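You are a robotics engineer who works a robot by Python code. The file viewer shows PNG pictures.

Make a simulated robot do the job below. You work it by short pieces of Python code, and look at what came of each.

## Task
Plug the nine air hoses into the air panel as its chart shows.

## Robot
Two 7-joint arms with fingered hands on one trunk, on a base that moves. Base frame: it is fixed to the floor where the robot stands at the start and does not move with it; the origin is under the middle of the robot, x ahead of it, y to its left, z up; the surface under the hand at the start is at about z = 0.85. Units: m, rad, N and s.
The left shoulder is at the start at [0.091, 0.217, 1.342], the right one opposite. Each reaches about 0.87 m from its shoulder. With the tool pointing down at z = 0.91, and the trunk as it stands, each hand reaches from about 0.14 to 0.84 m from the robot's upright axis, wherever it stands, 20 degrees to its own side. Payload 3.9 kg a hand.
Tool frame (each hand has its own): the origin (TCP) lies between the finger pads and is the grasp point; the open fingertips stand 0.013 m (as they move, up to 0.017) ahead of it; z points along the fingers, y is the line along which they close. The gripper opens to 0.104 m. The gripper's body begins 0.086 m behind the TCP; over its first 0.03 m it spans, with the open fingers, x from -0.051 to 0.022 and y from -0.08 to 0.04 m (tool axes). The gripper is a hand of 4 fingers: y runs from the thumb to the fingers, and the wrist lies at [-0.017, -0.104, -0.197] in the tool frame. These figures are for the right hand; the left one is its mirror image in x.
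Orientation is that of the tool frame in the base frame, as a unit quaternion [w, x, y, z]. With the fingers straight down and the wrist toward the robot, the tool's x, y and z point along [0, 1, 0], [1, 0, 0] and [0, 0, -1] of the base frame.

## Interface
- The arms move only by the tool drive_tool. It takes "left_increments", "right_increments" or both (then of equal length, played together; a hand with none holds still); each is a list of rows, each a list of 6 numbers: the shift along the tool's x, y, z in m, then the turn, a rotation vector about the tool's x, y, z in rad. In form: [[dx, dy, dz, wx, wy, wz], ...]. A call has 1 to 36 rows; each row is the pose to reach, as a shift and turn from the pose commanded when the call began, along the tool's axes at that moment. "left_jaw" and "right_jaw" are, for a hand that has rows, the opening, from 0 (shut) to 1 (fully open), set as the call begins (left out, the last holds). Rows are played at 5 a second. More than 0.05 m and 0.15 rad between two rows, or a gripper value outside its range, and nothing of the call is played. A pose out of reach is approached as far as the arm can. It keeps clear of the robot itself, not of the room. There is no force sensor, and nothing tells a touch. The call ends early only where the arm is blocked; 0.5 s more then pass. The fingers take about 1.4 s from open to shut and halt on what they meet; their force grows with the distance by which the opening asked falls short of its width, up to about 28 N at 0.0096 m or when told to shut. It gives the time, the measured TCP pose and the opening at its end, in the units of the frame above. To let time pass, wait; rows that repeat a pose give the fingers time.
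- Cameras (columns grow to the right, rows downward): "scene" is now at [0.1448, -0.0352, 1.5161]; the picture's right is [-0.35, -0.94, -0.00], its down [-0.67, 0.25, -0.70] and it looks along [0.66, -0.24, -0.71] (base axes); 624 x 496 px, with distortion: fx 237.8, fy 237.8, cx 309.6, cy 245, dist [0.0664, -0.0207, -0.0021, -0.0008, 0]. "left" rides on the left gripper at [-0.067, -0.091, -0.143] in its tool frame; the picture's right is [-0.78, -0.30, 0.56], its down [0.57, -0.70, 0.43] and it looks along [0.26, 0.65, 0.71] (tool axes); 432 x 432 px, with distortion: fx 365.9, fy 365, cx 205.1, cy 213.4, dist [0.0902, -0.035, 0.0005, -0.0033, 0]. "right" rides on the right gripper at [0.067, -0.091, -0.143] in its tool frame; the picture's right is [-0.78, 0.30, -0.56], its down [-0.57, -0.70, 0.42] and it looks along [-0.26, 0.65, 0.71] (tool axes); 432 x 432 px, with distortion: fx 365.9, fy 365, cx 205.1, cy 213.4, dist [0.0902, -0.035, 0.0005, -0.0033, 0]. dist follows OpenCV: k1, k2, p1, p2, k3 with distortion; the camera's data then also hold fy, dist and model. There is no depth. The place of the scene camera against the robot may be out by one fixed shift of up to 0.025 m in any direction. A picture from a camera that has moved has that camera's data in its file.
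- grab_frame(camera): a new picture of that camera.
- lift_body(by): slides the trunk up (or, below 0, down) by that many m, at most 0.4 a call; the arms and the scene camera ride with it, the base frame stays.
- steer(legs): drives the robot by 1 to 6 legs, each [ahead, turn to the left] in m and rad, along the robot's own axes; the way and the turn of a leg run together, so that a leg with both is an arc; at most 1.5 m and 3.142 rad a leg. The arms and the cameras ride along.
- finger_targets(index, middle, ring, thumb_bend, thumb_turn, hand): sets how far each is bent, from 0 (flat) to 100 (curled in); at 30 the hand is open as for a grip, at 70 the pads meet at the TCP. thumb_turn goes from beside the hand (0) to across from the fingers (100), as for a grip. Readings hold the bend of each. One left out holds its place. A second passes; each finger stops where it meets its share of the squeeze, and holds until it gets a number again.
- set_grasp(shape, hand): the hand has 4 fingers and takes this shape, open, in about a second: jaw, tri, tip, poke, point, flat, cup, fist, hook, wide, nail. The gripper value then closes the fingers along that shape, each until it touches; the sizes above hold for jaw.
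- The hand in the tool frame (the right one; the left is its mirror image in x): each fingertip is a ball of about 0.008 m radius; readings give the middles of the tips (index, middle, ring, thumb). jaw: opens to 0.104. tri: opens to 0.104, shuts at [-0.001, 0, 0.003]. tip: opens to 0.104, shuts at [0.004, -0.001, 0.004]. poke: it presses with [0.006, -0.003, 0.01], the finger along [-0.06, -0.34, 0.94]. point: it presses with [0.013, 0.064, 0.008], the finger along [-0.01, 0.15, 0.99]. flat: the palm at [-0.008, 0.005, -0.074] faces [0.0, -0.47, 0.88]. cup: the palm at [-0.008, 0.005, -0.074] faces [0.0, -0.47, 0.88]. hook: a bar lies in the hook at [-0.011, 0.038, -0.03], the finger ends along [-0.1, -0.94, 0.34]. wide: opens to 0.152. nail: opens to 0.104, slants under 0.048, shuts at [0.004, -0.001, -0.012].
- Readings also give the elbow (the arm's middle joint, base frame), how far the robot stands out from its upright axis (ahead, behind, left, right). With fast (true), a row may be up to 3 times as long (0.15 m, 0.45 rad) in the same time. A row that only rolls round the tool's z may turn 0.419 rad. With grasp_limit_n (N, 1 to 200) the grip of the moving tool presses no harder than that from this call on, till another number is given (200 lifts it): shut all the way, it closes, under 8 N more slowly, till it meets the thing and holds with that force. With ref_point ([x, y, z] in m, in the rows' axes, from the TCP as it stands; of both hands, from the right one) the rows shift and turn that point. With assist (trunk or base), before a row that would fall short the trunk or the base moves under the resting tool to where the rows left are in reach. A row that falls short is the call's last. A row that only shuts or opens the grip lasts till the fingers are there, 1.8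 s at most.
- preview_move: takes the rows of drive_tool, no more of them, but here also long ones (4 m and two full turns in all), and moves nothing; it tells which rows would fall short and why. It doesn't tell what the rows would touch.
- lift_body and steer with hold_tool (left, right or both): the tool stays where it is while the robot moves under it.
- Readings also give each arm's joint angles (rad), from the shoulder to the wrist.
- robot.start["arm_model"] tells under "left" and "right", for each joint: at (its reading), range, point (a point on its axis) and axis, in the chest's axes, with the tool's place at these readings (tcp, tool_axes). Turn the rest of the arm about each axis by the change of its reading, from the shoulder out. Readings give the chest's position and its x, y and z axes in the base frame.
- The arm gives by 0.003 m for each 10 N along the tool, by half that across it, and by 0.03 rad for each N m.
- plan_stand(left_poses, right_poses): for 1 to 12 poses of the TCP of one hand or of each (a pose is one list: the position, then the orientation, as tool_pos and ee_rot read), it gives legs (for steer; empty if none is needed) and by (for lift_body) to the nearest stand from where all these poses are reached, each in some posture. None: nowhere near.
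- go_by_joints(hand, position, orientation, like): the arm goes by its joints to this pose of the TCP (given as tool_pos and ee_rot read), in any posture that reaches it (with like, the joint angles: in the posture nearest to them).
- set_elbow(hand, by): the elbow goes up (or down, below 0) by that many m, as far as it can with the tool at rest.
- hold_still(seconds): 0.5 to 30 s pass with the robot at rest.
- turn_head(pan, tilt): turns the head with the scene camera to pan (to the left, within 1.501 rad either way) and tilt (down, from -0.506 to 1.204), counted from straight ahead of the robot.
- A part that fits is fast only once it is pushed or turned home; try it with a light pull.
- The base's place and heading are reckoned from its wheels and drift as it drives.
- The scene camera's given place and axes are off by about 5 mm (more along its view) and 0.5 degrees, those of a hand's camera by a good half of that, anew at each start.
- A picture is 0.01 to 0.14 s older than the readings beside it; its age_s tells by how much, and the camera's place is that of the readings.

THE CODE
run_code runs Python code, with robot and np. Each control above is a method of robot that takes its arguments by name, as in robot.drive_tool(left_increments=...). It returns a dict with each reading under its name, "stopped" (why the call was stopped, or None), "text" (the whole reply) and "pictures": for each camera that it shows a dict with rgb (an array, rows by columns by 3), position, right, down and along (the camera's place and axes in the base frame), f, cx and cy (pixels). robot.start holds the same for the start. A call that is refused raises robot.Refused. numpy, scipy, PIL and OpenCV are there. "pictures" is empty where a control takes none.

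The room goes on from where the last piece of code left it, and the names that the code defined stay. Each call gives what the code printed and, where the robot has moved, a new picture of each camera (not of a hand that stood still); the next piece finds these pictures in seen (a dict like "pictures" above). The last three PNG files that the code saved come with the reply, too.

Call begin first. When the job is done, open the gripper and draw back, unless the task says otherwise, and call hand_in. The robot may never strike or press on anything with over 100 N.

Request:
begin()

```text
The code runs in /workdir/runs/start0.
t: 0.0
left_tool_pos: [0.6021, 0.0742, 1.4528]
left_ee_rot: [-0.002, 0.706, 0.708, 0.0]
left_gripper_width: 0.1034
left_shape: jaw
left_bend: [30.0, 30.0, 30.0, 30.0, 98.0]
left_fingertips: [[-0.0118, 0.0581, 0.0032], [0.0107, 0.0607, 0.0028], [0.0344, 0.0605, 0.001], [0.0002, -0.0601, 0.0013]]
left_joint angles: [1.564, 0.646, -0.548, 1.573, 0.998, -2.011, 0.922]
left_elbow: [0.3704, 0.2904, 1.3871]
right_tool_pos: [0.4072, -0.4493, 1.4352]
right_ee_rot: [0.0, 0.707, 0.707, 0.0]
right_gripper_width: 0.1035
right_shape: jaw
right_bend: [30.0, 30.0, 30.0, 30.0, 98.0]
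right_fingertips: [[0.0124, 0.0596, 0.0032], [-0.0102, 0.0602, 0.004], [-0.0351, 0.0595, 0.0005], [-0.0004, -0.0598, 0.0004]]
right_joint angles: [0.124, 1.569, 0.848, 1.939, 1.669, -1.878, 0.408]
right_elbow: [0.1, -0.5097, 1.3459]
trunk travel left (down, up): [-0.775, 0.165]
robot x, y, heading: [0.0005, 0.0001, 0.003]
stands out: [0.679, 0.235, 0.367, 0.575]
chest position: [-0.0006, 0.0005, 1.3215]
chest axes: [[1.0, 0.0, -0.0002], [0.0, 1.0, 0.0001], [0.0002, -0.0001, 1.0]]
head pan, tilt: [-0.354, 0.796]
at 0 s; pictures: scene, right, left
```

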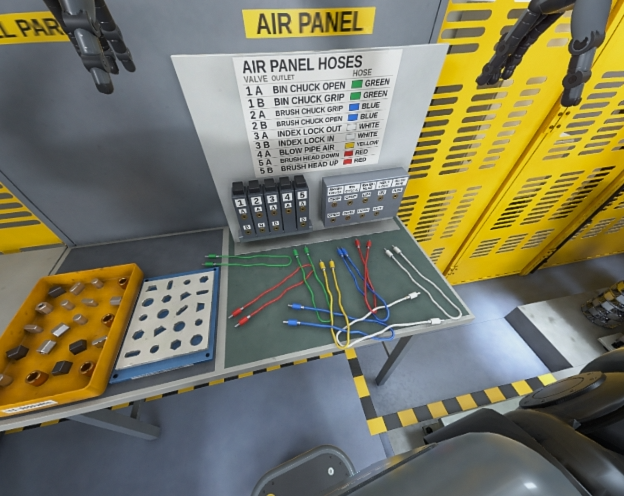

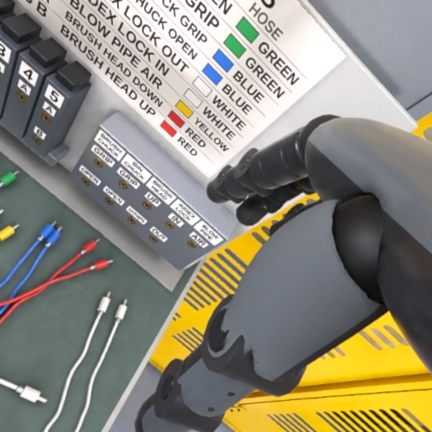

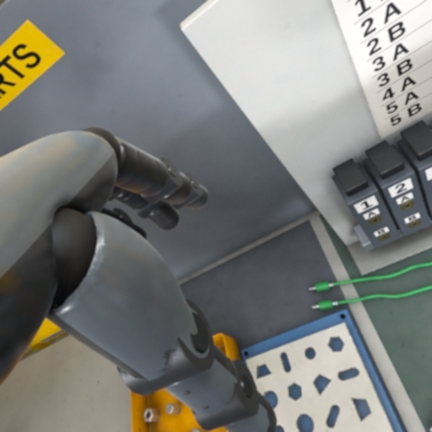

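```python
import cv2, json, time
from PIL import Image
print(robot.start.keys())
P=robot.start['pictures']
for k,v in P.items():
    print(k,{a:(b if a!='rgb' else b.shape) for a,b in v.items()})
print(robot.start['arm_model'])
def crop(pic,x0,y0,x1,y1,s,name):
    im=pic['rgb'] if isinstance(pic,dict) else pic
    c=cv2.resize(im[y0:y1,x0:x1],None,fx=s,fy=s,interpolation=cv2.INTER_CUBIC)
    Image.fromarray(c).save(name)
crop(P['scene'],190,30,480,360,4,'a.png')
crop(P['right'],0,0,432,432,2.5,'b.png')
```

```text
dict_keys(['stopped', 'text', 't', 'left_tool_pos', 'left_ee_rot', 'left_gripper_width', 'left_shape', 'left_bend', 'left_fingertips', 'left_joint angles', 'left_elbow', 'right_tool_pos', 'right_ee_rot', 'right_gripper_width', 'right_shape', 'right_bend', 'right_fingertips', 'right_joint angles', 'right_elbow', 'trunk travel left (down, up)', 'robot x, y, heading', 'stands out', 'chest position', 'chest axes', 'head pan, tilt', 'pictures', 'arm_model'])
scene {'position': array([ 0.1448, -0.0352,  1.5161]), 'right': array([-3.472e-01, -9.378e-01, -1.000e-04]), 'down': array([-0.6699,  0.2481, -0.6997]), 'along': array([ 0.6562, -0.2429, -0.7144]), 'f': 237.8, 'cx': 309.6, 'cy': 245.0, 'fy': 237.8, 'dist': array([ 0.0664, -0.0207, -0.0021, -0.0008,  0.    ]), 'model': 'radial', 'age_s': 0.042, 'rgb': (496, 624, 3)}
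right {'position': array([ 0.317 , -0.3833,  1.5782]), 'right': array([ 0.296 , -0.7749,  0.5584]), 'down': array([-0.7012, -0.5733, -0.4239]), 'along': array([ 0.6487, -0.2661, -0.713 ]), 'f': 365.9, 'cx': 205.1, 'cy': 213.4, 'fy': 365.0, 'dist': array([ 0.0902, -0.035 ,  0.0005, -0.0033,  0.    ]), 'model': 'radial', 'age_s': 0.043, 'rgb': (432, 432, 3)}
left {'position': array([0.5095, 0.0076, 1.595 ]), 'right': array([-0.296 , -0.7757, -0.5573]), 'down': array([-0.7018,  0.5724, -0.424 ]), 'along': array([ 0.648 ,  0.2656, -0.7138]), 'f': 365.9, 'cx': 205.1, 'cy': 213.4, 'fy': 365.0, 'dist': array([ 0.0902, -0.035 ,  0.0005, -0.0033,  0.    ]), 'model': 'radial', 'age_s': 0.04, 'rgb': (432, 432, 3)}
{'left': {'at': [1.56312, 0.6463, -0.54786, 1.57167, 0.99815, -2.0101, 0.92153], 'range': [[-1.15192, 2.96706], [-0.40143, 2.56563], [-2.56563, 2.56563], [0.03491, 2.51327], [-2.86234, 2.86234], [-2.00713, 2.00713], [-3.00197, 3.00197]], 'point': [[0.0698, 0.1537, 0.0001], [0.0903, 0.2172, 0.0195], [0.1719, 0.2455, 0.0277], [0.3678, 0.2901, 0.0665], [0.4157, 0.2213, 0.1424], [0.4971, 0.0917, 0.327], [0.5301, 0.0917, 0.283]], 'axis': [[0.0001, -0.9554, -0.2954], [0.0074, -0.2954, 0.9554], [-0.9406, -0.3264, -0.0936], [0.2859, -0.6126, -0.7369], [-0.1824, 0.7202, -0.6694], [-0.6358, -0.6057, -0.4784], [-0.6013, 0.0, 0.7991]], 'slides': [False, False, False, False, False, False, False], 'tcp': [0.6014, 0.0748, 0.1304], 'tool_axes': [[-0.0011, 1.0, -0.0008], [1.0, 0.0011, -0.0007], [-0.0007, -0.0008, -1.0]]}, 'right': {'at': [0.12374, 1.56835, 0.84875, 1.93993, 1.66888, -1.87815, 0.40911], 'range': [[-1.15192, 2.96706], [-0.40143, 2.56563], [-2.56563, 2.56563], [0.03491, 2.51327], [-2.86234, 2.86234], [-2.00713, 2.00713], [-3.00197, 3.00197]], 'point': [[0.0698, -0.1534, 0.0001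], [0.0723, -0.2228, 0.0003], [0.0755, -0.3095, 0.0002], [0.0998, -0.5112, 0.0247], [0.1632, -0.4973, 0.1173], [0.3024, -0.4657, 0.3101], [0.3355, -0.4657, 0.2662]], 'axis': [[-0.0001, -0.9553, 0.2956], [-0.9923, -0.0365, -0.1181], [0.0368, -0.9993, -0.0001], [-0.8227, -0.0303, 0.5677], [0.5158, 0.3799, 0.7679], [0.3183, -0.9171, 0.2399], [0.602, 0.0001, -0.7985]], 'slides': [False, False, False, False, False, False, False], 'tcp': [0.4068, -0.4489, 0.1135], 'tool_axes': [[-0.0007, 1.0, -0.0004], [1.0, 0.0007, 0.0003], [0.0003, -0.0004, -1.0]]}}
at 0 s; pictures: a.png, b.png
```

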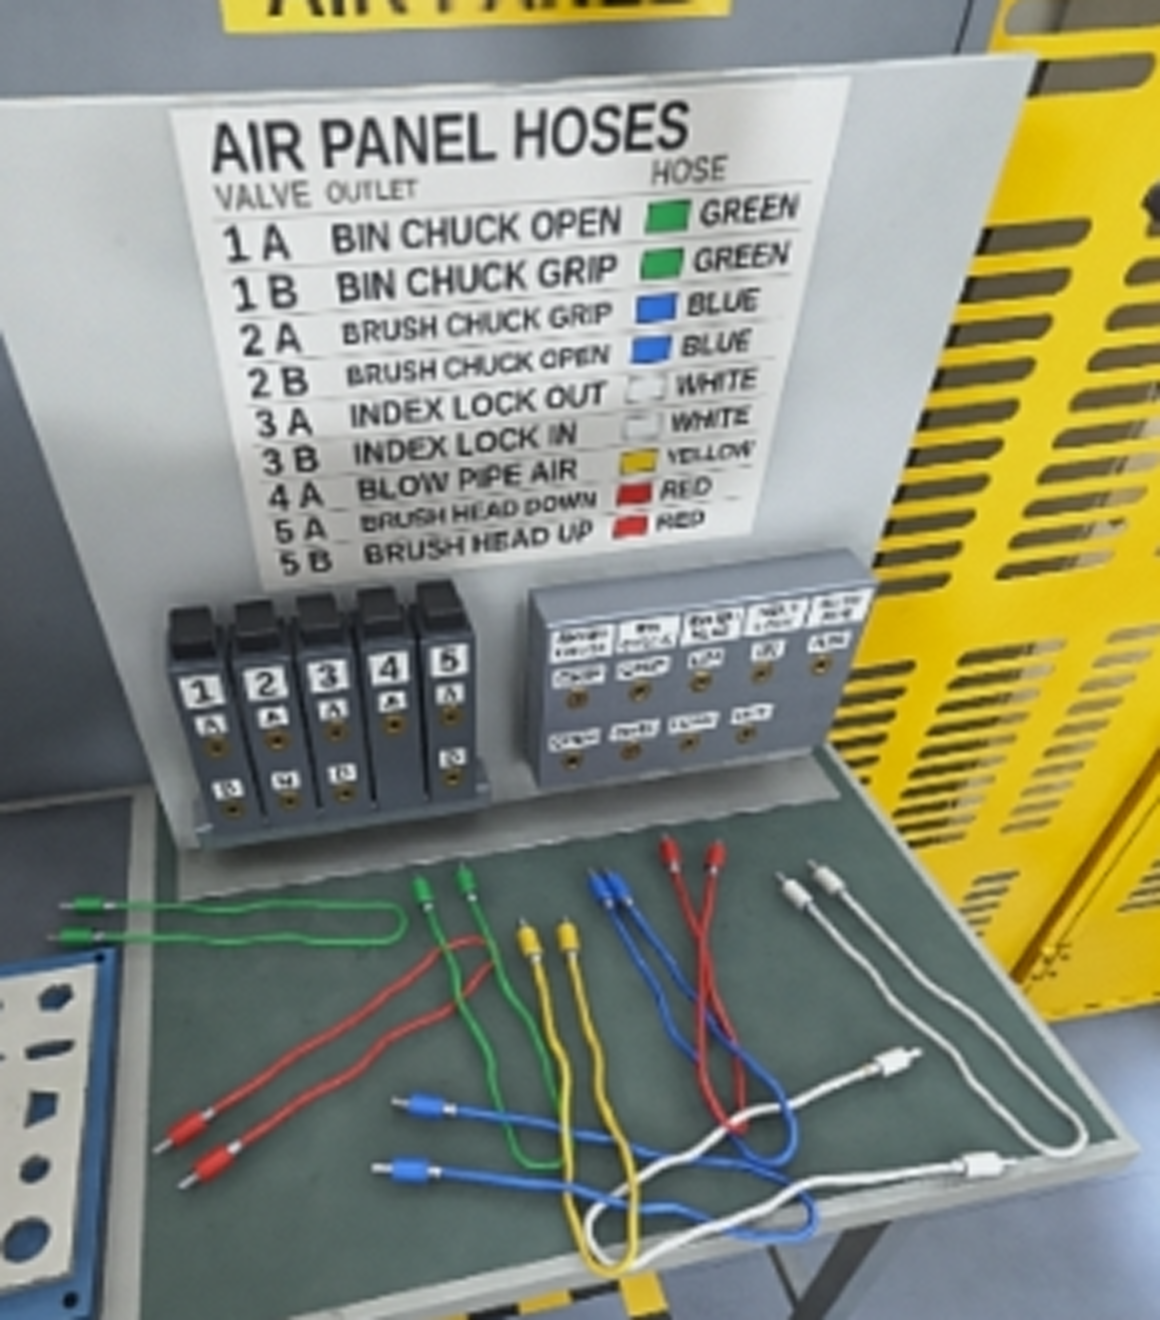

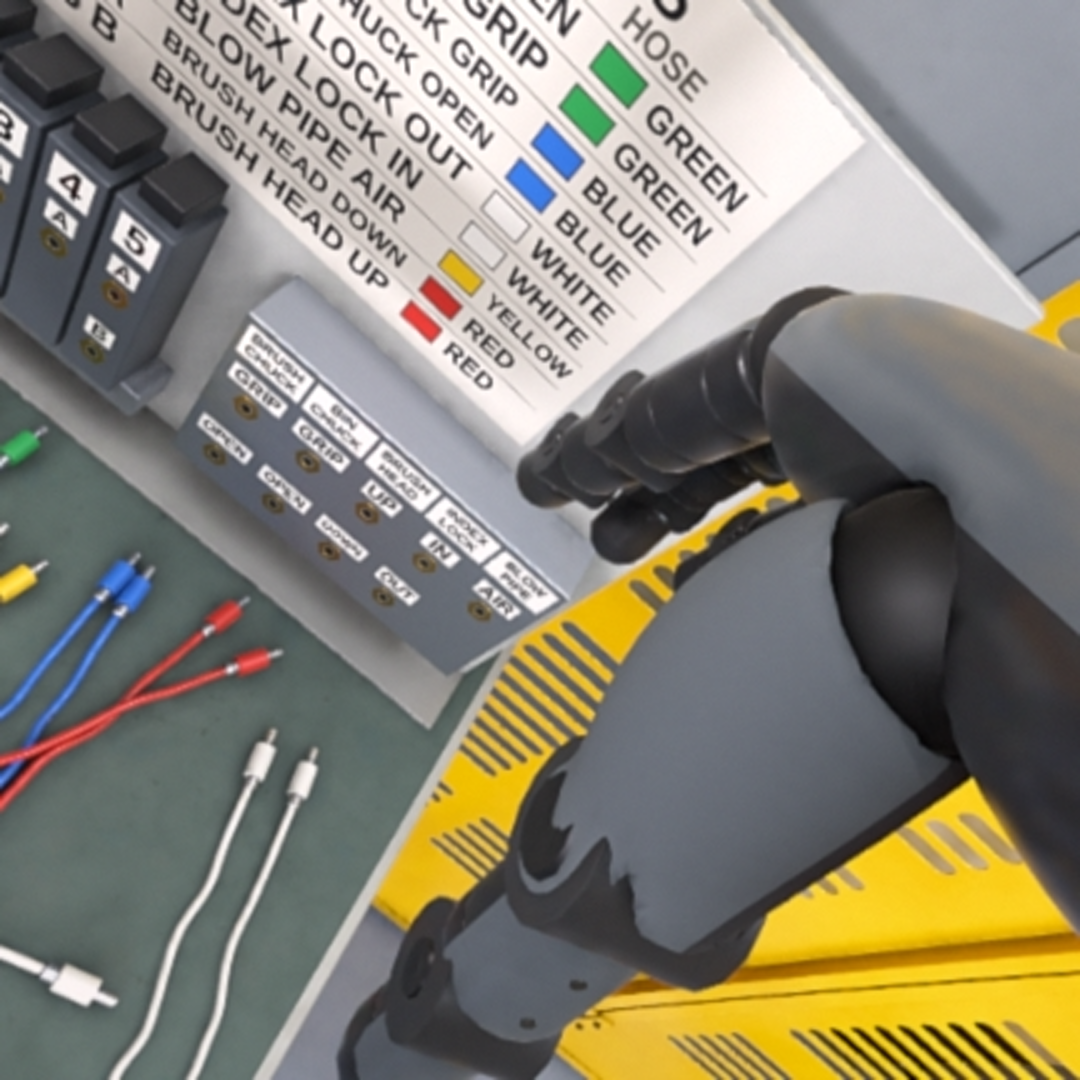

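```python
from scipy.spatial.transform import Rotation as Rot
np.set_printoptions(precision=4,suppress=True,linewidth=160)
def Kof(p): return np.array([[p['f'],0,p['cx']],[0,p.get('fy',p['f']),p['cy']],[0,0,1.]])
def Rof(p):
    M=np.array([p['right'],p['down'],p['along']]).T
    u,s,vt=np.linalg.svd(M); return u@vt
def ray(p,uv):
    n=cv2.undistortPointsIter(np.array(uv,float).reshape(-1,1,2),Kof(p),np.array(p['dist']),None,None,(3,50,1e-9)).reshape(-1,2)
    d=np.c_[n,np.ones(len(n))]@Rof(p).T
    d/=np.linalg.norm(d,axis=1)[:,None]
    return d[0] if np.ndim(uv)==1 else d
def proj(p,X):
    X=np.array(X,float); c=(X.reshape(-1,3)-p['position'])@Rof(p)
    uv=cv2.projectPoints(c.reshape(-1,1,3),np.zeros(3),np.zeros(3),Kof(p),np.array(p['dist']))[0].reshape(-1,2)
    return uv[0] if X.ndim==1 else uv
def onz(p,uv,z):
    d=ray(p,uv); o=np.array(p['position']); 
    return o+d*((z-o[2])/d[...,2])[...,None]
def tri(obs):
    A=np.zeros((3,3));b=np.zeros(3)
    for p,uv in obs:
        d=ray(p,uv);M=np.eye(3)-np.outer(d,d);A+=M;b+=M@p['position']
    X=np.linalg.solve(A,b)
    return X,[np.round(proj(p,X)-uv,1) for p,uv in obs]
S=P['scene'];R_=P['right'];L_=P['left']
sc=lambda x,y:(190+(x+.5)/4-.5,30+(y+.5)/4-.5)
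rc=lambda x,y:((x+.5)/2.5-.5,(y+.5)/2.5-.5)
for n,a,b in [('4A',(395,723),(55,242)),('5A',(451,714),(115,295)),('5B',(452,777),(92,350)),('c1t',(577,698),(245,407)),('c1b',(572,761),(214,454)),('c5t',(821,664),(479,610)),('c4b',(746,734),(383,596)),('wplug',(796,892),(260,762)),('wplug2',(828,878),(303,780)),('red',(670,855),(225,617)),('w3',(895,1062),(77,986)),('corner',(840,797),(428,728)),('top',(1037,55),(1043,318))]:
    print(n,*tri([(S,sc(*a)),(R_,rc(*b))]))
for n,a,b in [('1A',(217,747),(375,222)),('g',(90,904),(322,287))]:
    print(n,*tri([(S,sc(*a)),(L_,b)]))
```

```text
4A [ 0.7909 -0.1944  1.015 ] [array([-0.6, -0.8]), array([-0.3,  1.9])]
5A [ 0.7844 -0.2438  1.0152] [array([-0.4, -0.5]), array([-0.2,  1.2])]
5B [ 0.7863 -0.2434  0.9427] [array([-0.4, -0.5]), array([-0.2,  1.3])]
c1t [ 0.7719 -0.3581  1.0118] [array([-0.4, -0.5]), array([-0.2,  1.2])]
c1b [ 0.7723 -0.3588  0.9391] [array([-0.4, -0.5]), array([-0.2,  1.2])]
c5t [ 0.7465 -0.5956  1.0054] [array([-0.3, -0.3]), array([-0.1,  0.8])]
c4b [ 0.7527 -0.5362  0.9359] [array([-0.3, -0.3]), array([-0.1,  0.8])]
wplug [ 0.6163 -0.5305  0.8464] [array([0.2, 0.2]), array([ 0.1, -0.6])]
wplug2 [ 0.6215 -0.5694  0.8463] [array([0.2, 0.2]), array([ 0. , -0.5])]
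red [ 0.708  -0.4445  0.8425] [array([-0.3, -0.3]), array([-0.1,  0.7])]
w3 [ 0.4286 -0.4976  0.8485] [array([0.2, 0.2]), array([ 0.1, -0.6])]
corner [ 0.7266 -0.6572  0.8368] [array([-0.2, -0.1]), array([-0. ,  0.4])]
top [ 0.8137 -0.6769  1.4213] [array([-0.5, -2.3]), array([-2.3,  3.8])]
1A [ 0.8037 -0.0425  1.0154] [array([-1.4,  0.5]), array([ 2.5, -1.9])]
g [0.8237 0.1026 0.8563] [array([-1.9,  0.5]), array([ 2.7, -1.8])]
at 0 s; pictures: none, as the robot has not moved
```

```python
ST=dict(robot.start)
def upd(r):
    global ST
    for k,v in r.items():
        if k!='pictures': ST[k]=v
    if r.get('stopped'): print('STOPPED:',r['stopped'])
    return r
def q2R(q): return Rot.from_quat([q[1],q[2],q[3],q[0]]).as_matrix()
def R2q(R):
    q=Rot.from_matrix(R).as_quat(); return [float(q[3]),float(q[0]),float(q[1]),float(q[2])]
def pose(h): return np.array(ST[h+'_tool_pos']),q2R(ST[h+'_ee_rot'])
def grab(c):
    r=robot.grab_frame(camera=c); upd(r); return r['pictures'][c]
def save(im,name,s=1):
    im=im['rgb'] if isinstance(im,dict) else im
    if s!=1: im=cv2.resize(im,None,fx=s,fy=s,interpolation=cv2.INTER_CUBIC)
    Image.fromarray(im).save(name)
r=upd(robot.set_grasp(shape='tip',hand='right')); print(r['text'])
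ims=[]
for j in [0.5,0.3,0.2,0.12,0.0]:
    r=upd(robot.drive_tool(right_increments=[[0]*6]*3,right_jaw=j))
    print(j,r['right_gripper_width'],r['right_bend'],r['right_fingertips'],list(r['pictures'].keys()))
    ims.append(grab('right')['rgb'])
save(np.hstack(ims[1:]),'a.png')
print(r['text'])
```

```text
t: 0.9
left_tool_pos: [0.602, 0.0741, 1.4528]
left_ee_rot: [-0.002, 0.706, 0.708, 0.0]
left_gripper_width: 0.1034
left_shape: jaw
left_bend: [30.0, 30.0, 30.0, 30.0, 98.0]
left_fingertips: [[-0.0118, 0.0581, 0.0032], [0.0107, 0.0607, 0.0028], [0.0344, 0.0605, 0.001], [0.0002, -0.0601, 0.0013]]
left_joint angles: [1.564, 0.646, -0.548, 1.571, 0.998, -2.011, 0.922]
left_elbow: [0.3704, 0.2904, 1.3871]
right_tool_pos: [0.4071, -0.4493, 1.4353]
right_ee_rot: [0.0, 0.707, 0.707, 0.0]
right_gripper_width: 0.0983
right_shape: tip
right_bend: [32.0, 90.0, 93.0, 30.0, 98.0]
right_fingertips: [[0.0124, 0.0577, 0.0024], [-0.0109, -0.004, -0.0405], [-0.0304, -0.007, -0.0509], [-0.0004, -0.0598, 0.0004]]
right_joint angles: [0.124, 1.569, 0.848, 1.941, 1.669, -1.878, 0.41]
right_elbow: [0.1, -0.5097, 1.3459]
trunk travel left (down, up): [-0.775, 0.165]
robot x, y, heading: [0.0005, 0.0001, 0.003]
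stands out: [0.679, 0.235, 0.367, 0.575]
chest position: [-0.0007, 0.0005, 1.3215]
chest axes: [[1.0, 0.0, -0.0001], [0.0, 1.0, 0.0001], [0.0001, -0.0001, 1.0]]
head pan, tilt: [-0.354, 0.796]
0.5 0.0511 [51.0, 93.0, 95.0, 51.0, 100.0] [[0.0104, 0.0322, 0.0033], [-0.0109, -0.0035, -0.0465], [-0.0299, -0.0069, -0.0538], [0.0, -0.0351, 0.0033]] []
0.3 0.0326 [59.0, 93.0, 95.0, 58.0, 100.0] [[0.009, 0.0217, 0.0039], [-0.0109, -0.0035, -0.0465], [-0.0299, -0.0069, -0.0538], [0.0004, -0.0237, 0.0031]] []
0.2 0.0197 [63.0, 93.0, 95.0, 62.0, 100.0] [[0.0082, 0.0173, 0.0048], [-0.0109, -0.0028, -0.046], [-0.0299, -0.0069, -0.0538], [0.0003, -0.0182, 0.004]] []
0.12 0.0131 [66.0, 93.0, 95.0, 65.0, 100.0] [[0.0078, 0.0131, 0.0042], [-0.0116, -0.0039, -0.0462], [-0.0299, -0.0069, -0.0538], [0.0, -0.0156, 0.0032]] []
0.0 0.0 [76.0, 95.0, 98.0, 75.0, 100.0] [[0.006, -0.0126, -0.0033], [-0.0112, -0.0038, -0.0504], [-0.03, -0.0065, -0.0581], [-0.0047, 0.0047, -0.0022]] []
t: 8.7
left_tool_pos: [0.6021, 0.0741, 1.4528]
left_ee_rot: [-0.002, 0.706, 0.708, 0.0]
left_gripper_width: 0.1034
left_shape: jaw
left_bend: [30.0, 30.0, 30.0, 30.0, 98.0]
left_fingertips: [[-0.0118, 0.0581, 0.0032], [0.0107, 0.0607, 0.0028], [0.0344, 0.0605, 0.001], [0.0002, -0.0601, 0.0013]]
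left_joint angles: [1.564, 0.646, -0.548, 1.573, 0.998, -2.011, 0.922]
left_elbow: [0.3704, 0.2904, 1.3871]
right_tool_pos: [0.4072, -0.4493, 1.4352]
right_ee_rot: [0.0, 0.707, 0.707, 0.0]
right_gripper_width: 0.0
right_shape: tip
right_bend: [76.0, 95.0, 98.0, 75.0, 100.0]
right_fingertips: [[0.006, -0.0126, -0.0033], [-0.0112, -0.0038, -0.0504], [-0.03, -0.0065, -0.0581], [-0.0047, 0.0047, -0.0022]]
right_joint angles: [0.124, 1.569, 0.848, 1.939, 1.669, -1.878, 0.408]
right_elbow: [0.1, -0.5097, 1.3459]
right joints allow a turn about the tool's z of: [0.873, -1.222]
trunk travel left (down, up): [-0.775, 0.165]
robot x, y, heading: [0.0005, 0.0001, 0.003]
stands out: [0.679, 0.235, 0.367, 0.575]
chest position: [-0.0006, 0.0005, 1.3215]
chest axes: [[1.0, 0.0, -0.0001], [0.0, 1.0, 0.0001], [0.0001, -0.0001, 1.0]]
head pan, tilt: [-0.354, 0.796]
at 9 s; pictures: scene, right, a.png
```

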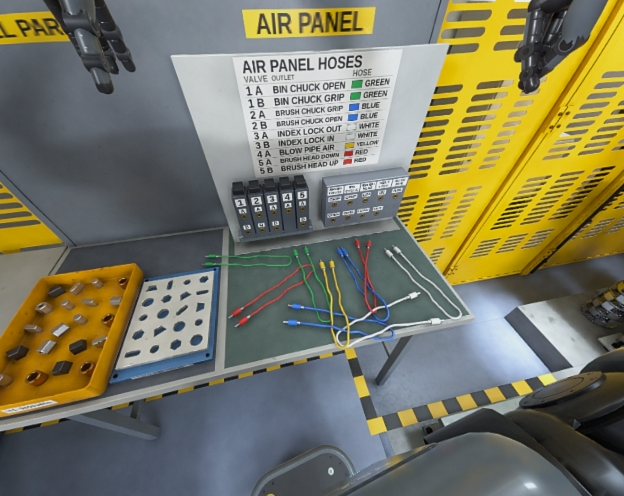

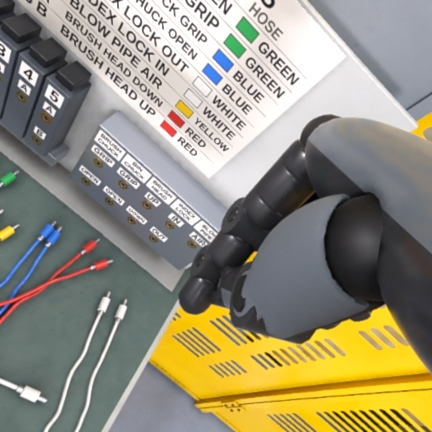

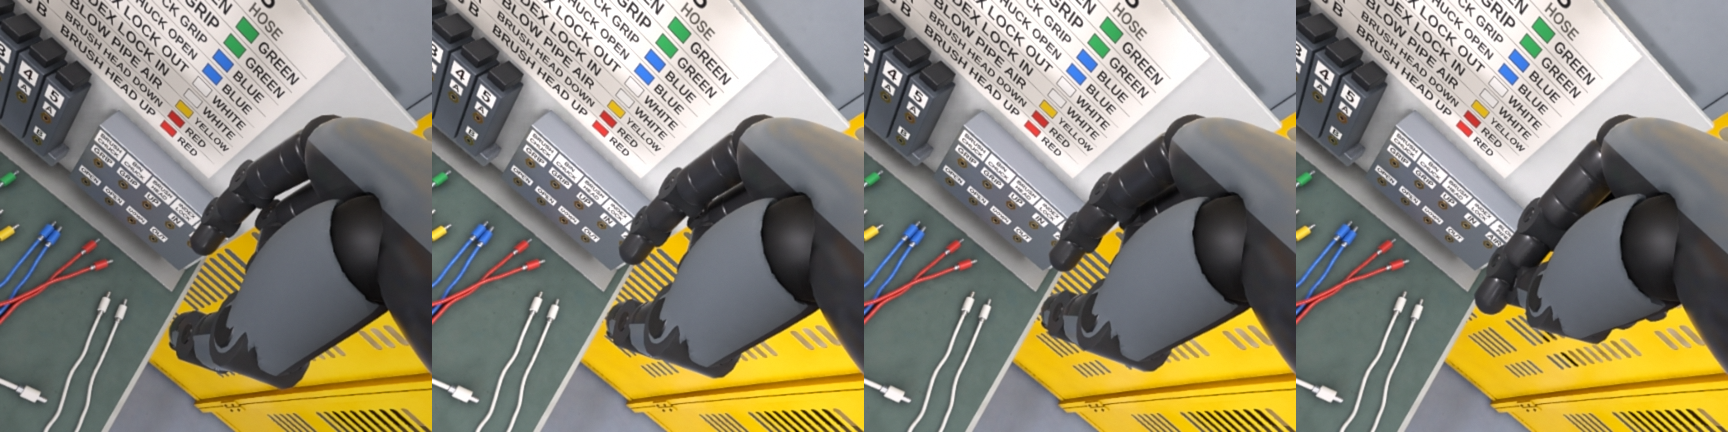

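```python
rows=[]
upd(robot.drive_tool(right_increments=[[0]*6]*3,right_jaw=0.6))
for sh in ['nail','tri','jaw']:
    r=upd(robot.set_grasp(shape=sh,hand='right'))
    ims=[]
    for j in [0.45,0.3,0.2,0.12]:
        r=upd(robot.drive_tool(right_increments=[[0]*6]*3,right_jaw=j))
        print(sh,j,r['right_gripper_width'],r['right_bend'],r['right_fingertips'])
        ims.append(grab('right')['rgb'])
    rows.append(np.hstack(ims))
save(np.vstack(rows),'a.png')
```

```text
nail 0.45 0.0476 [61.0, 93.0, 95.0, 40.0, 100.0] [[0.0096, 0.0302, -0.0106], [-0.0104, -0.0038, -0.046], [-0.0299, -0.006, -0.0532], [0.0015, -0.0324, -0.0133]]
nail 0.3 0.0309 [70.0, 93.0, 95.0, 50.0, 100.0] [[0.0086, 0.0216, -0.0119], [-0.0104, -0.0038, -0.046], [-0.0299, -0.006, -0.0532], [0.0004, -0.0245, -0.0129]]
nail 0.2 0.0207 [72.0, 93.0, 95.0, 50.0, 100.0] [[0.0085, 0.0172, -0.012], [-0.0104, -0.0038, -0.046], [-0.0299, -0.006, -0.0532], [0.0001, -0.0197, -0.0126]]
nail 0.12 0.0118 [73.0, 93.0, 95.0, 50.0, 100.0] [[0.0084, 0.0127, -0.0113], [-0.0104, -0.0038, -0.046], [-0.0299, -0.006, -0.0532], [0.0, -0.0141, -0.0127]]
tri 0.45 0.0463 [53.0, 52.0, 95.0, 51.0, 100.0] [[0.0113, 0.031, 0.0045], [-0.011, 0.0301, 0.0034], [-0.0299, -0.006, -0.0532], [0.0003, -0.0322, 0.0024]]
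tri 0.3 0.0291 [58.0, 58.0, 95.0, 59.0, 100.0] [[0.0087, 0.0226, 0.004], [-0.0111, 0.0223, 0.0039], [-0.0299, -0.006, -0.0532], [0.0009, -0.0234, 0.003]]
tri 0.2 0.0207 [62.0, 62.0, 95.0, 62.0, 100.0] [[0.0076, 0.0184, 0.0037], [-0.0098, 0.0183, 0.0043], [-0.0299, -0.006, -0.0532], [0.0001, -0.0193, 0.0025]]
tri 0.12 0.0124 [65.0, 66.0, 95.0, 65.0, 100.0] [[0.0084, 0.0136, 0.0039], [-0.0108, 0.0148, 0.0046], [-0.0299, -0.006, -0.0532], [-0.0001, -0.0153, 0.0029]]
jaw 0.45 0.0464 [52.0, 52.0, 51.0, 53.0, 100.0] [[0.0099, 0.0307, 0.0039], [-0.0107, 0.0313, 0.0035], [-0.0318, 0.0326, 0.0007], [-0.0002, -0.0316, 0.0026]]
jaw 0.3 0.0319 [58.0, 58.0, 58.0, 58.0, 100.0] [[0.0086, 0.0231, 0.0037], [-0.011, 0.0227, 0.0036], [-0.0322, 0.0236, 0.0005], [0.0004, -0.024, 0.0029]]
jaw 0.2 0.0202 [62.0, 62.0, 62.0, 63.0, 100.0] [[0.007, 0.0187, 0.0044], [-0.011, 0.018, 0.0046], [-0.0309, 0.0198, 0.0007], [0.0002, -0.0199, 0.003]]
jaw 0.12 0.013 [65.0, 65.0, 65.0, 65.0, 100.0] [[0.0086, 0.0139, 0.0044], [-0.0119, 0.0145, 0.0041], [-0.0306, 0.0147, 0.0008], [0.0001, -0.0153, 0.0023]]
at 31 s; pictures: scene, right, a.png
```

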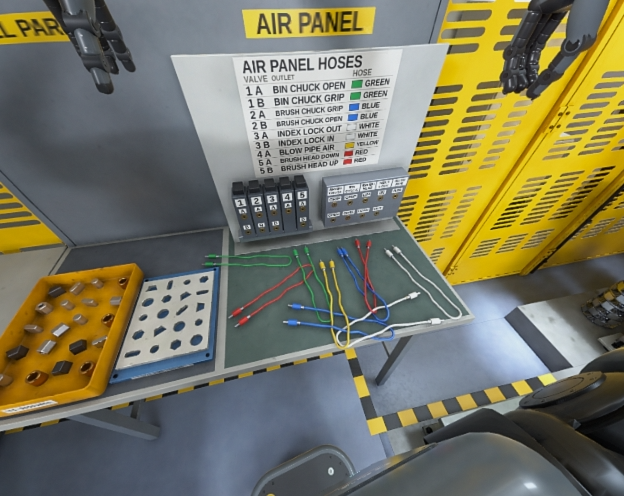

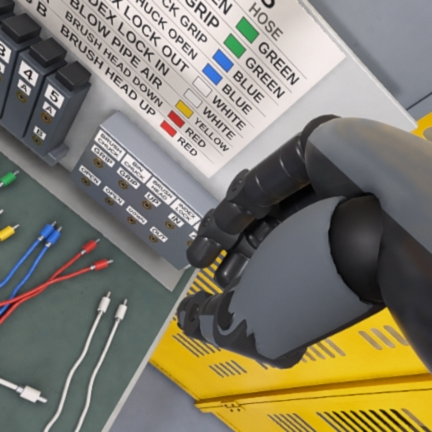

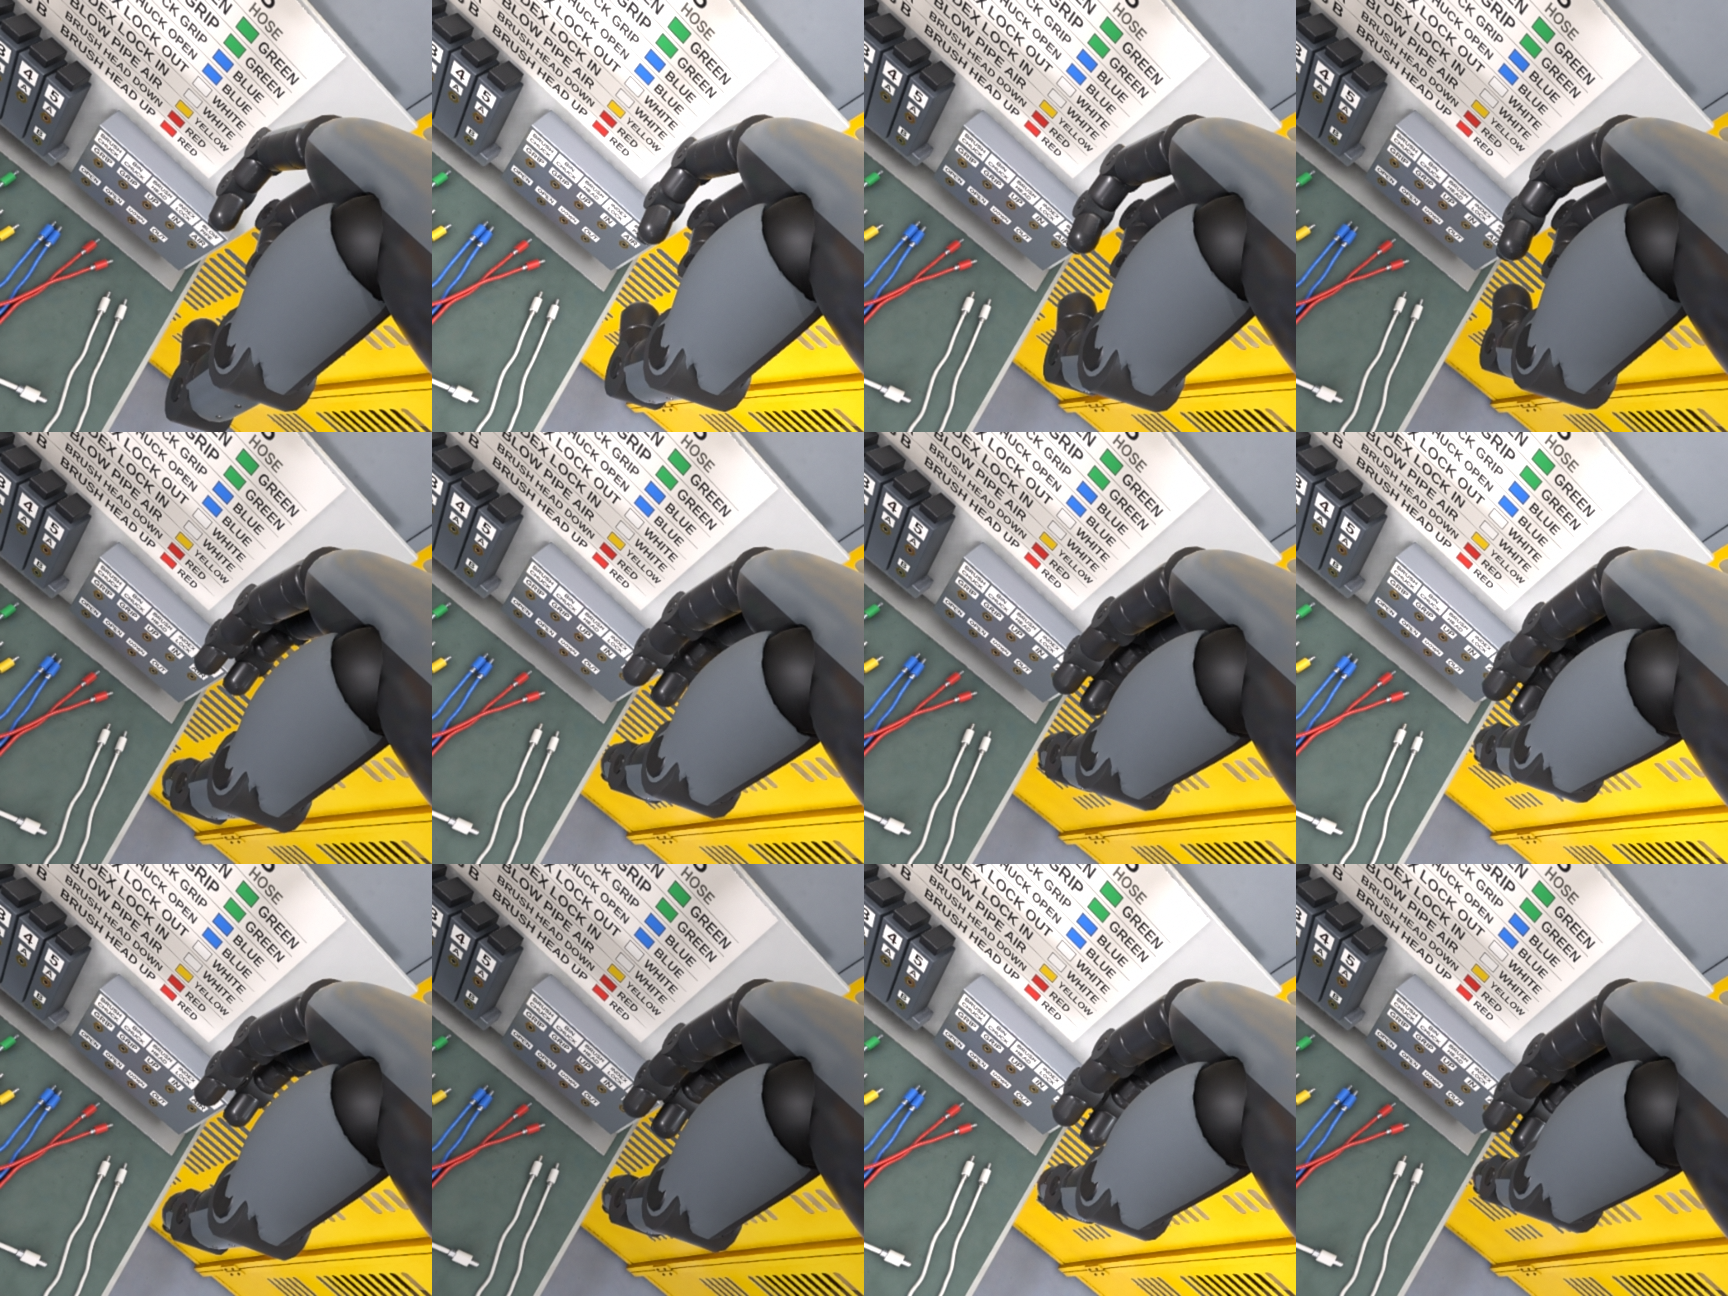

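```python
from scipy.optimize import least_squares
AM=robot.start['arm_model']
def fk(h,q,pts=False):
    m=AM[h]; R=np.eye(3); t=np.zeros(3); ps=[]
    for i in range(7):
        a=np.array(m['axis'][i]);a=a/np.linalg.norm(a);p=np.array(m['point'][i])
        ps.append(R@p+t)
        Ri=Rot.from_rotvec(a*(q[i]-m['at'][i])).as_matrix()
        t=R@(p-Ri@p)+t; R=R@Ri
    out=(R@np.array(m['tcp'])+t, R@np.array(m['tool_axes']).T)
    return out+(ps,) if pts else out
def chest(): return np.array(ST['chest position']),np.array(ST['chest axes']).T
def ik(h,p,R,q0=None,ch=None,w=0.002):
    c,C=ch if ch is not None else chest()
    pl=C.T@(p-c);Rl=C.T@R
    rg=np.array(AM[h]['range']); q0=np.array(ST[h+'_joint angles'] if q0 is None else q0)
    q0=np.clip(q0,rg[:,0]+.02,rg[:,1]-.02); mid=rg.mean(1); half=(rg[:,1]-rg[:,0])/2
    def f(q):
        a,B=fk(h,q)
        return np.r_[a-pl,0.3*Rot.from_matrix(B@Rl.T).as_rotvec(),w*((q-mid)/half)**3]
    s=least_squares(f,q0,bounds=(rg[:,0]+.01,rg[:,1]-.01))
    return s.x,np.linalg.norm(s.fun[:6])
def Rg(yaw,tilt,h='right',roll=0):
    # plug axis horizontal with heading yaw (deg); tool z tilted from straight down toward the plug axis by tilt
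    y=np.radians(yaw);t=np.radians(tilt)
    a=np.array([np.cos(y),np.sin(y),0]);u=np.array([0,0,1.])
    z=np.sin(t)*a-np.cos(t)*u; x=np.cos(t)*a+np.sin(t)*u
    if h=='left': x=-x
    R=np.array([x,np.cross(z,x),z]).T
    return Rot.from_rotvec(a*np.radians(roll)).as_matrix()@R
print(fk('right',ST['right_joint angles']))
for dz in [0,-0.15,-0.3]:
  for tilt in [20,40,60]:
    ch=(np.array([0,0,1.3215+dz]),np.eye(3))
    for nm,p,yaw in [('1B',[0.77,-0.04,0.94],-6),('c5',[0.71,-0.59,1.01],-6),('yel',[0.64,-0.27,0.855],-6),('blueL',[0.45,-0.12,0.855],80)]:
        q,e=ik('right',np.array(p),Rg(yaw,tilt),q0=[0.8,0.6,0,1.2,0.5,-0.5,0],ch=ch)
        print(dz,tilt,nm,np.round(q,2),round(e,4),fk('right',q,True)[2][3]+ch[0])
```

```text
(array([ 0.4069, -0.4491,  0.1135]), array([[-0.0012,  1.    , -0.0001],
       [ 1.    ,  0.0012, -0.0009],
       [-0.0009, -0.0001, -1.    ]]))
0 20 1B [ 1.42 -0.11 -2.15  0.36  1.55 -1.3   2.69] 0.0535 [ 0.3396 -0.1013  1.2451]
0 20 c5 [ 0.87  0.66 -0.35  0.59  0.12 -1.18  1.81] 0.0 [ 0.3124 -0.3558  1.2072]
0 20 yel [ 0.47  0.07 -0.29  1.   -0.51 -1.46  2.23] 0.0 [ 0.2315 -0.2199  1.0762]
0 20 blueL [-0.1   0.69 -0.78  2.   -0.12 -0.85  1.37] 0.0 [ 0.0599 -0.392   1.0854]
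0 40 1B [ 1.33 -0.21 -2.4   0.27  1.48 -1.2   2.99] 0.0294 [ 0.32   -0.0904  1.2136]
0 40 c5 [ 0.68  0.3   0.5   0.87 -0.63 -0.88  1.75] 0.0 [ 0.2854 -0.2977  1.1321]
0 40 yel [ 0.28  0.05 -0.3   1.1  -0.8  -1.22  2.54] 0.0 [ 0.1808 -0.223   1.0514]
0 40 blueL [-0.2   0.74 -0.7   1.92  0.01 -0.4   1.44] 0.0 [ 0.0344 -0.4041  1.0969]
0 60 1B [ 0.87 -0.38  0.24  0.38 -1.58 -1.11  2.99] 0.0469 [ 0.2794 -0.0892  1.1565]
0 60 c5 [ 0.61  0.15  0.73  0.94 -0.92 -0.46  2.  ] 0.0 [ 0.265  -0.2663  1.1041]
0 60 yel [ 0.17  0.09 -0.18  1.37  2.13  1.06 -0.52] 0.0 [ 0.1493 -0.2398  1.0418]
0 60 blueL [-0.2   0.77 -0.7   1.82  0.53 -0.01  1.16] 0.0 [ 0.035  -0.4094  1.1012]
-0.15 20 1B [ 1.64 -0.06 -1.98  0.36  1.55 -1.51  2.54] 0.027 [ 0.3516 -0.0933  1.1597]
-0.15 20 c5 [ 1.24  0.35  0.99  0.61 -1.13 -1.22  1.32] 0.0 [ 0.366  -0.2804  1.1212]
-0.15 20 yel [ 0.52 -0.03 -0.1   1.35 -0.67 -1.73  1.89] 0.0 [ 0.2411 -0.196   0.9336]
-0.15 20 blueL [-0.18  0.35 -0.49  2.37  0.   -1.35  0.87] 0.0 [ 0.0392 -0.308   0.8953]
-0.15 40 1B [ 1.38 -0.04 -1.29  0.47  0.5  -1.57  2.79] 0.0 [ 0.3494 -0.111   1.1115]
-0.15 40 c5 [ 0.88  0.29  0.64  1.08 -0.65 -1.15  1.45] 0.0 [ 0.3234 -0.2827  1.0235]
-0.15 40 yel [ 0.31  0.05 -0.25  1.52 -0.74 -1.51  2.19] 0.0 [ 0.1879 -0.2221  0.9042]
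-0.15 40 blueL [-0.03  1.22 -0.75  2.36  0.07 -0.61  1.85] 0.0 [ 0.0863 -0.4876  1.0527]
-0.15 60 1B [ 1.08 -0.13 -0.76  0.57 -0.46 -1.5   2.95] 0.0 [ 0.3222 -0.1175  1.0436]
-0.15 60 c5 [ 0.62  0.29  0.49  1.27 -0.52 -0.89  1.75] 0.0 [ 0.2711 -0.2967  0.9678]
-0.15 60 yel [ 0.15  0.06 -0.3   1.52 -1.   -1.22  2.57] 0.0 [ 0.1436 -0.2303  0.89  ]
-0.15 60 blueL [-0.25  1.06 -0.59  2.2   0.02 -0.18  1.9 ] 0.0 [ 0.035  -0.4669  1.0173]
-0.3 20 1B [ 1.85  0.02 -1.87  0.36  1.56 -1.68  2.4 ] 0.0269 [ 0.351  -0.0919  1.0773]
-0.3 20 c5 [ 1.4   0.65  0.2   0.46 -0.41 -1.5   1.37] 0.0 [ 0.3601 -0.3243  1.0526]
-0.3 20 yel [ 0.78 -0.16  0.14  1.44 -0.91 -1.89  1.57] 0.0 [ 0.2894 -0.1512  0.8336]
-0.3 20 blueL [ 0.17 -0.02 -0.33  2.5  -0.06 -1.95  0.64] 0.0001 [ 0.1469 -0.2039  0.7413]
-0.3 40 1B [ 1.49 -0.03 -0.79  0.55  0.12 -1.77  2.53] 0.0 [ 0.3582 -0.1093  1.0067]
-0.3 40 c5 [ 1.36  0.26  1.05  0.97 -1.07 -1.17  1.2 ] 0.0 [ 0.3763 -0.2448  0.9957]
-0.3 40 yel [ 0.53 -0.04 -0.11  1.68 -0.81 -1.73  1.86] 0.0 [ 0.2427 -0.1916  0.7852]
-0.3 40 blueL [ 0.08 -0.39 -0.09  2.5   0.04 -1.82  0.43] 0.0134 [ 0.1189 -0.109   0.7584]
-0.3 60 1B [ 1.19 -0.11 -0.5   0.79 -0.59 -1.67  2.64] 0.0 [ 0.3392 -0.117   0.9269]
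-0.3 60 c5 [ 0.94  0.31  0.62  1.3  -0.56 -1.11  1.49] 0.0 [ 0.3333 -0.2844  0.8903]
-0.3 60 yel [ 0.32  0.05 -0.24  1.79 -0.88 -1.47  2.21] 0.0 [ 0.1921 -0.223   0.756 ]
-0.3 60 blueL [-0.04 -0.39  0.1   2.5   0.51 -1.65  0.5 ] 0.0208 [ 0.0898 -0.1156  0.7522]
at 31 s; pictures: none, as the robot has not moved
```

```python
for n,uv,z in [('edgeR',(474,319),0.845),('edgeM',(225,375),0.845),('edgeL',(10,425),0.845),('legR',(380,383),0),('legL',(155,435),0),('base',(325,447),0.25),('base',(355,470),0.25),('base',(255,490),0.25),('stand',(510,315),0.1),('stand',(555,372),0.1),('blue tray',(220,267),0.86),('blue tray',(213,358),0.86),('panelfoot',(236,256),0.845),('panelfoot',(400,229),0.845)]:
    print(n,onz(S,uv,z))
def fkf(h,q):
    m=AMn[h]; R=np.eye(3); t=np.zeros(3); ps=[]
    for i in range(7):
        p=m['p'][i]; ps.append(R@p+t); th=q[i]-m['at'][i]; K=m['K'][i]
        Ri=np.eye(3)+np.sin(th)*K+(1-np.cos(th))*m['K2'][i]
        t=R@(p-Ri@p)+t; R=R@Ri
    return R@m['tcp']+t,R@m['T'],ps
AMn={}
for h in AM:
    m=AM[h];Ks=[]
    for a in m['axis']:
        a=np.array(a)/np.linalg.norm(a);Ks.append(np.array([[0,-a[2],a[1]],[a[2],0,-a[0]],[-a[1],a[0],0]]))
    AMn[h]=dict(p=np.array(m['point']),at=m['at'],K=Ks,K2=[k@k for k in Ks],tcp=np.array(m['tcp']),T=np.array(m['tool_axes']).T)
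def fk(h,q,pts=False):
    o=fkf(h,q); return o if pts else o[:2]
def margin(h,q):
    rg=np.array(AM[h]['range']); return np.min(np.minimum(q-rg[:,0],rg[:,1]-q))
T=[('1B',[0.77,-0.04,0.94],-6),('1A',[0.77,-0.04,1.015],-6),('c5',[0.71,-0.59,1.01],-6),('c4b',[0.72,-0.53,0.94],-6),('yel',[0.64,-0.27,0.855],-6),('blueL',[0.47,-0.14,0.855],75),('red',[0.5,0.05,0.855],120),('grn',[0.82,0.1,0.855],85),('back',[0.55,-0.3,1.0],-6)]
for bx,by,bh,dz in [(0.1,0,0,-0.1),(0.1,0.05,-10,-0.1),(0.1,0.1,-20,-0.1),(0.1,0,-15,-0.1),(0.12,0,0,-0.05),(0.1,0.1,-30,-0.1)]:
    ch=(np.array([bx,by,1.3215+dz]),Rot.from_euler('z',bh,degrees=True).as_matrix()); print(bx,by,bh,dz)
    for nm,p,yaw in T:
        q,e=ik('right',np.array(p),Rg(yaw,40),q0=[0.8,0.6,0,1.2,-0.5,-1,2],ch=ch)
        print('  ',nm,np.round(q,2),round(e,4),round(margin('right',q),2),ch[1]@fk('right',q,True)[2][3]+ch[0])
```

```text
edgeR [ 0.3033 -0.6134  0.845 ]
edgeM [0.4024 0.098  0.845 ]
edgeL [0.4671 0.5479 0.845 ]
legR [ 0.3819 -0.5446  0.    ]
legL [0.5782 0.6086 0.    ]
base [ 0.2252 -0.131   0.25  ]
base [ 0.1263 -0.2124  0.25  ]
base [0.2069 0.1525 0.25  ]
stand [ 0.4266 -1.4843  0.1   ]
stand [ 0.1053 -1.4089  0.1   ]
blue tray [0.7549 0.0742 0.86  ]
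blue tray [0.4486 0.1197 0.86  ]
panelfoot [0.8027 0.0159 0.845 ]
panelfoot [ 0.7173 -0.6509  0.845 ]
0.1 0 0 -0.1
   1B [ 0.76 -0.17 -0.59  1.02 -0.58 -1.79  2.57] 0.0 0.22 [ 0.3744 -0.132   1.0264]
   1A [ 0.83 -0.19 -0.49  1.12 -0.64 -1.89  2.42] 0.0 0.12 [ 0.3858 -0.1223  1.0424]
   c5 [ 0.44  0.29  0.47  1.56 -0.39 -1.28  1.48] 0.0 0.69 [ 0.326  -0.3061  0.9874]
   c4b [ 0.29  0.26  0.26  1.55 -0.45 -1.23  1.74] 0.0 0.66 [ 0.287  -0.2983  0.9648]
   yel [-0.05  0.05 -0.35  1.77 -0.85 -1.45  2.25] 0.0 0.45 [ 0.1832 -0.2276  0.9313]
   blueL [-0.43  1.16 -0.68  2.35 -0.41 -0.51  2.06] 0.0 0.16 [ 0.0972 -0.4773  1.0994]
   red [ 0.18  0.67 -0.85  2.15  0.77 -0.8   0.7 ] 0.0 0.37 [ 0.2428 -0.3826  0.9892]
   grn [ 0.92  0.25 -1.08  1.    0.55 -0.49  1.46] 0.0 0.65 [ 0.4238 -0.2293  1.0622]
   back [-0.17 -0.05 -0.33  2.32 -0.94 -1.67  1.81] 0.0 0.19 [ 0.1489 -0.1986  0.9327]
0.1 0.05 -10 -0.1
   1B [ 0.86 -0.15 -0.78  0.96 -0.37 -1.73  2.6 ] 0.0 0.25 [ 0.3639 -0.1238  1.0454]
   1A [ 0.93 -0.16 -0.68  1.07 -0.41 -1.85  2.47] 0.0 0.16 [ 0.3755 -0.1202  1.0612]
   c5 [ 0.61  0.34  0.31  1.29 -0.33 -1.18  1.53] 0.0 0.74 [ 0.3128 -0.2977  1.0202]
   c4b [ 0.48  0.29  0.13  1.31 -0.39 -1.13  1.76] 0.0 0.69 [ 0.2844 -0.2816  0.9921]
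   yel [ 0.08  0.08 -0.42  1.66 -0.76 -1.39  2.22] 0.0 0.48 [ 0.1771 -0.2008  0.9352]
   blueL [-0.17  1.24 -0.81  2.29 -0.19 -0.42  1.94] 0.0 0.22 [ 0.0694 -0.4421  1.1078]
   red [ 0.3   0.65 -0.88  2.08  0.98 -0.84  0.52] 0.0 0.43 [ 0.2085 -0.3478  0.9947]
   grn [ 1.1   0.12 -1.29  0.82  0.9  -0.36  1.28] 0.0 0.52 [ 0.4046 -0.1854  1.0945]
   back [-0.04 -0.   -0.33  2.22 -0.8  -1.63  1.77] 0.0 0.29 [ 0.1487 -0.1753  0.9316]
0.1 0.1 -20 -0.1
   1B [ 1.02 -0.15 -1.02  0.88 -0.1  -1.64  2.66] 0.0 0.25 [ 0.351  -0.1104  1.0754]
   1A [ 1.09 -0.13 -0.91  1.01 -0.11 -1.77  2.55] 0.0 0.23 [ 0.3621 -0.117   1.0931]
   c5 [ 0.85  0.36  0.1   0.92 -0.24 -1.03  1.6 ] 0.0 0.77 [ 0.3018 -0.2834  1.0732]
   c4b [ 0.72  0.3  -0.04  0.97 -0.32 -0.99  1.81] 0.0 0.7 [ 0.2833 -0.2621  1.0366]
   yel [ 0.22  0.1  -0.5   1.53 -0.65 -1.32  2.2 ] 0.0 0.51 [ 0.1724 -0.1763  0.9454]
   blueL [ 0.17  1.27 -1.02  2.21  0.09 -0.33  1.76] 0.0 0.3 [ 0.0455 -0.4013  1.1167]
   red [ 0.47  0.63 -0.96  1.98  1.2  -0.85  0.36] 0.0 0.53 [ 0.1847 -0.3158  1.0124]
   grn [ 1.27 -0.19 -1.23  0.37  1.58 -0.38  0.51] 0.006 0.21 [ 0.3751 -0.0887  1.1276]
   back [ 0.11  0.06 -0.35  2.09 -0.65 -1.6   1.75] 0.0 0.41 [ 0.1448 -0.1591  0.9371]
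0.1 0 -15 -0.1
   1B [ 1.22 -0.25 -1.26  0.7   0.26 -1.68  2.87] 0.0 0.13 [ 0.3812 -0.1504  1.1159]
   1A [ 1.27 -0.19 -1.11  0.86  0.19 -1.83  2.77] 0.0 0.18 [ 0.3922 -0.1635  1.1322]
   c5 [ 0.61  0.29  0.08  1.34 -0.34 -1.26  1.67] 0.0 0.69 [ 0.2891 -0.3467  1.0154]
   c4b [ 0.51  0.24 -0.08  1.32 -0.42 -1.21  1.88] 0.0 0.64 [ 0.2687 -0.328   0.9924]
   yel [ 0.17  0.02 -0.59  1.56 -0.78 -1.47  2.3 ] 0.0 0.42 [ 0.1843 -0.2393  0.9401]
   blueL [ 0.    1.02 -0.98  2.29 -0.1  -0.61  1.74] 0.0 0.22 [ 0.0661 -0.4627  1.0485]
   red [ 0.49  0.51 -1.1   1.96  0.89 -0.78  0.66] 0.0 0.55 [ 0.2354 -0.3763  0.9979]
   grn [ 1.33 -0.26 -1.65  0.37  1.56 -0.24  1.03] 0.0109 0.14 [ 0.3842 -0.1431  1.1284]
   back [ 0.02 -0.06 -0.53  2.12 -0.89 -1.69  1.85] 0.0 0.32 [ 0.1486 -0.2111  0.9343]
0.12 0 0 -0.05
   1B [ 0.66 -0.17 -0.64  1.02 -0.61 -1.74  2.64] 0.0 0.24 [ 0.3739 -0.1366  1.0569]
   1A [ 0.7  -0.19 -0.56  1.15 -0.67 -1.85  2.48] 0.0 0.15 [ 0.3822 -0.1294  1.0666]
   c5 [ 0.28  0.31  0.4   1.59 -0.34 -1.21  1.59] 0.0 0.71 [ 0.3027 -0.3159  1.0188]
   c4b [ 0.18  0.26  0.23  1.54 -0.46 -1.13  1.83] 0.0 0.66 [ 0.2748 -0.2993  1.0036]
   yel [-0.13  0.06 -0.38  1.7  -0.88 -1.36  2.37] 0.0 0.47 [ 0.1783 -0.2309  0.9813]
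   blueL [-0.54  0.97 -0.66  2.21 -0.51 -0.4   1.96] 0.0 0.3 [ 0.0766 -0.4436  1.1167]
   red [ 0.22  0.75 -1.03  2.07  0.68 -0.59  0.78] 0.0 0.44 [ 0.2681 -0.3973  1.0517]
   grn [ 0.84  0.2  -1.09  0.92  0.43 -0.4   1.51] 0.0 0.6 [ 0.4266 -0.2207  1.0899]
   back [-0.35  0.01 -0.39  2.3  -0.93 -1.55  1.97] 0.0 0.21 [ 0.1147 -0.2127  0.9903]
0.1 0.1 -30 -0.1
   1B [ 1.4  -0.33 -1.55  0.61  0.58 -1.45  2.84] 0.0001 0.07 [ 0.3411 -0.0885  1.1459]
   1A [ 1.47 -0.22 -1.38  0.82  0.52 -1.61  2.77] 0.0 0.18 [ 0.3517 -0.1165  1.1718]
   c5 [ 1.09  0.38 -0.48  0.63  0.09 -0.91  1.85] 0.0 0.6 [ 0.2772 -0.3054  1.1285]
   c4b [ 0.96  0.26 -0.45  0.68 -0.13 -0.9   1.99] 0.0 0.65 [ 0.273 -0.276  1.085]
   yel [ 0.4   0.07 -0.69  1.37 -0.57 -1.32  2.27] 0.0 0.47 [ 0.171  -0.1883  0.9622]
   blueL [ 0.39  1.08 -1.14  2.16  0.39 -0.43  1.43] 0.0 0.36 [ 0.0235 -0.384   1.0829]
   red [ 0.66  0.48 -1.1   1.83  1.3  -0.84  0.3 ] 0.0 0.68 [ 0.1785 -0.3049  1.0231]
   grn [ 1.31 -0.35 -1.34  0.37  1.58 -0.34  0.58] 0.0403 0.06 [ 0.3358 -0.087   1.1322]
   back [ 0.25  0.06 -0.51  1.96 -0.58 -1.6   1.82] 0.0 0.4 [ 0.1363 -0.1763  0.9474]
at 31 s; pictures: none, as the robot has not moved
```

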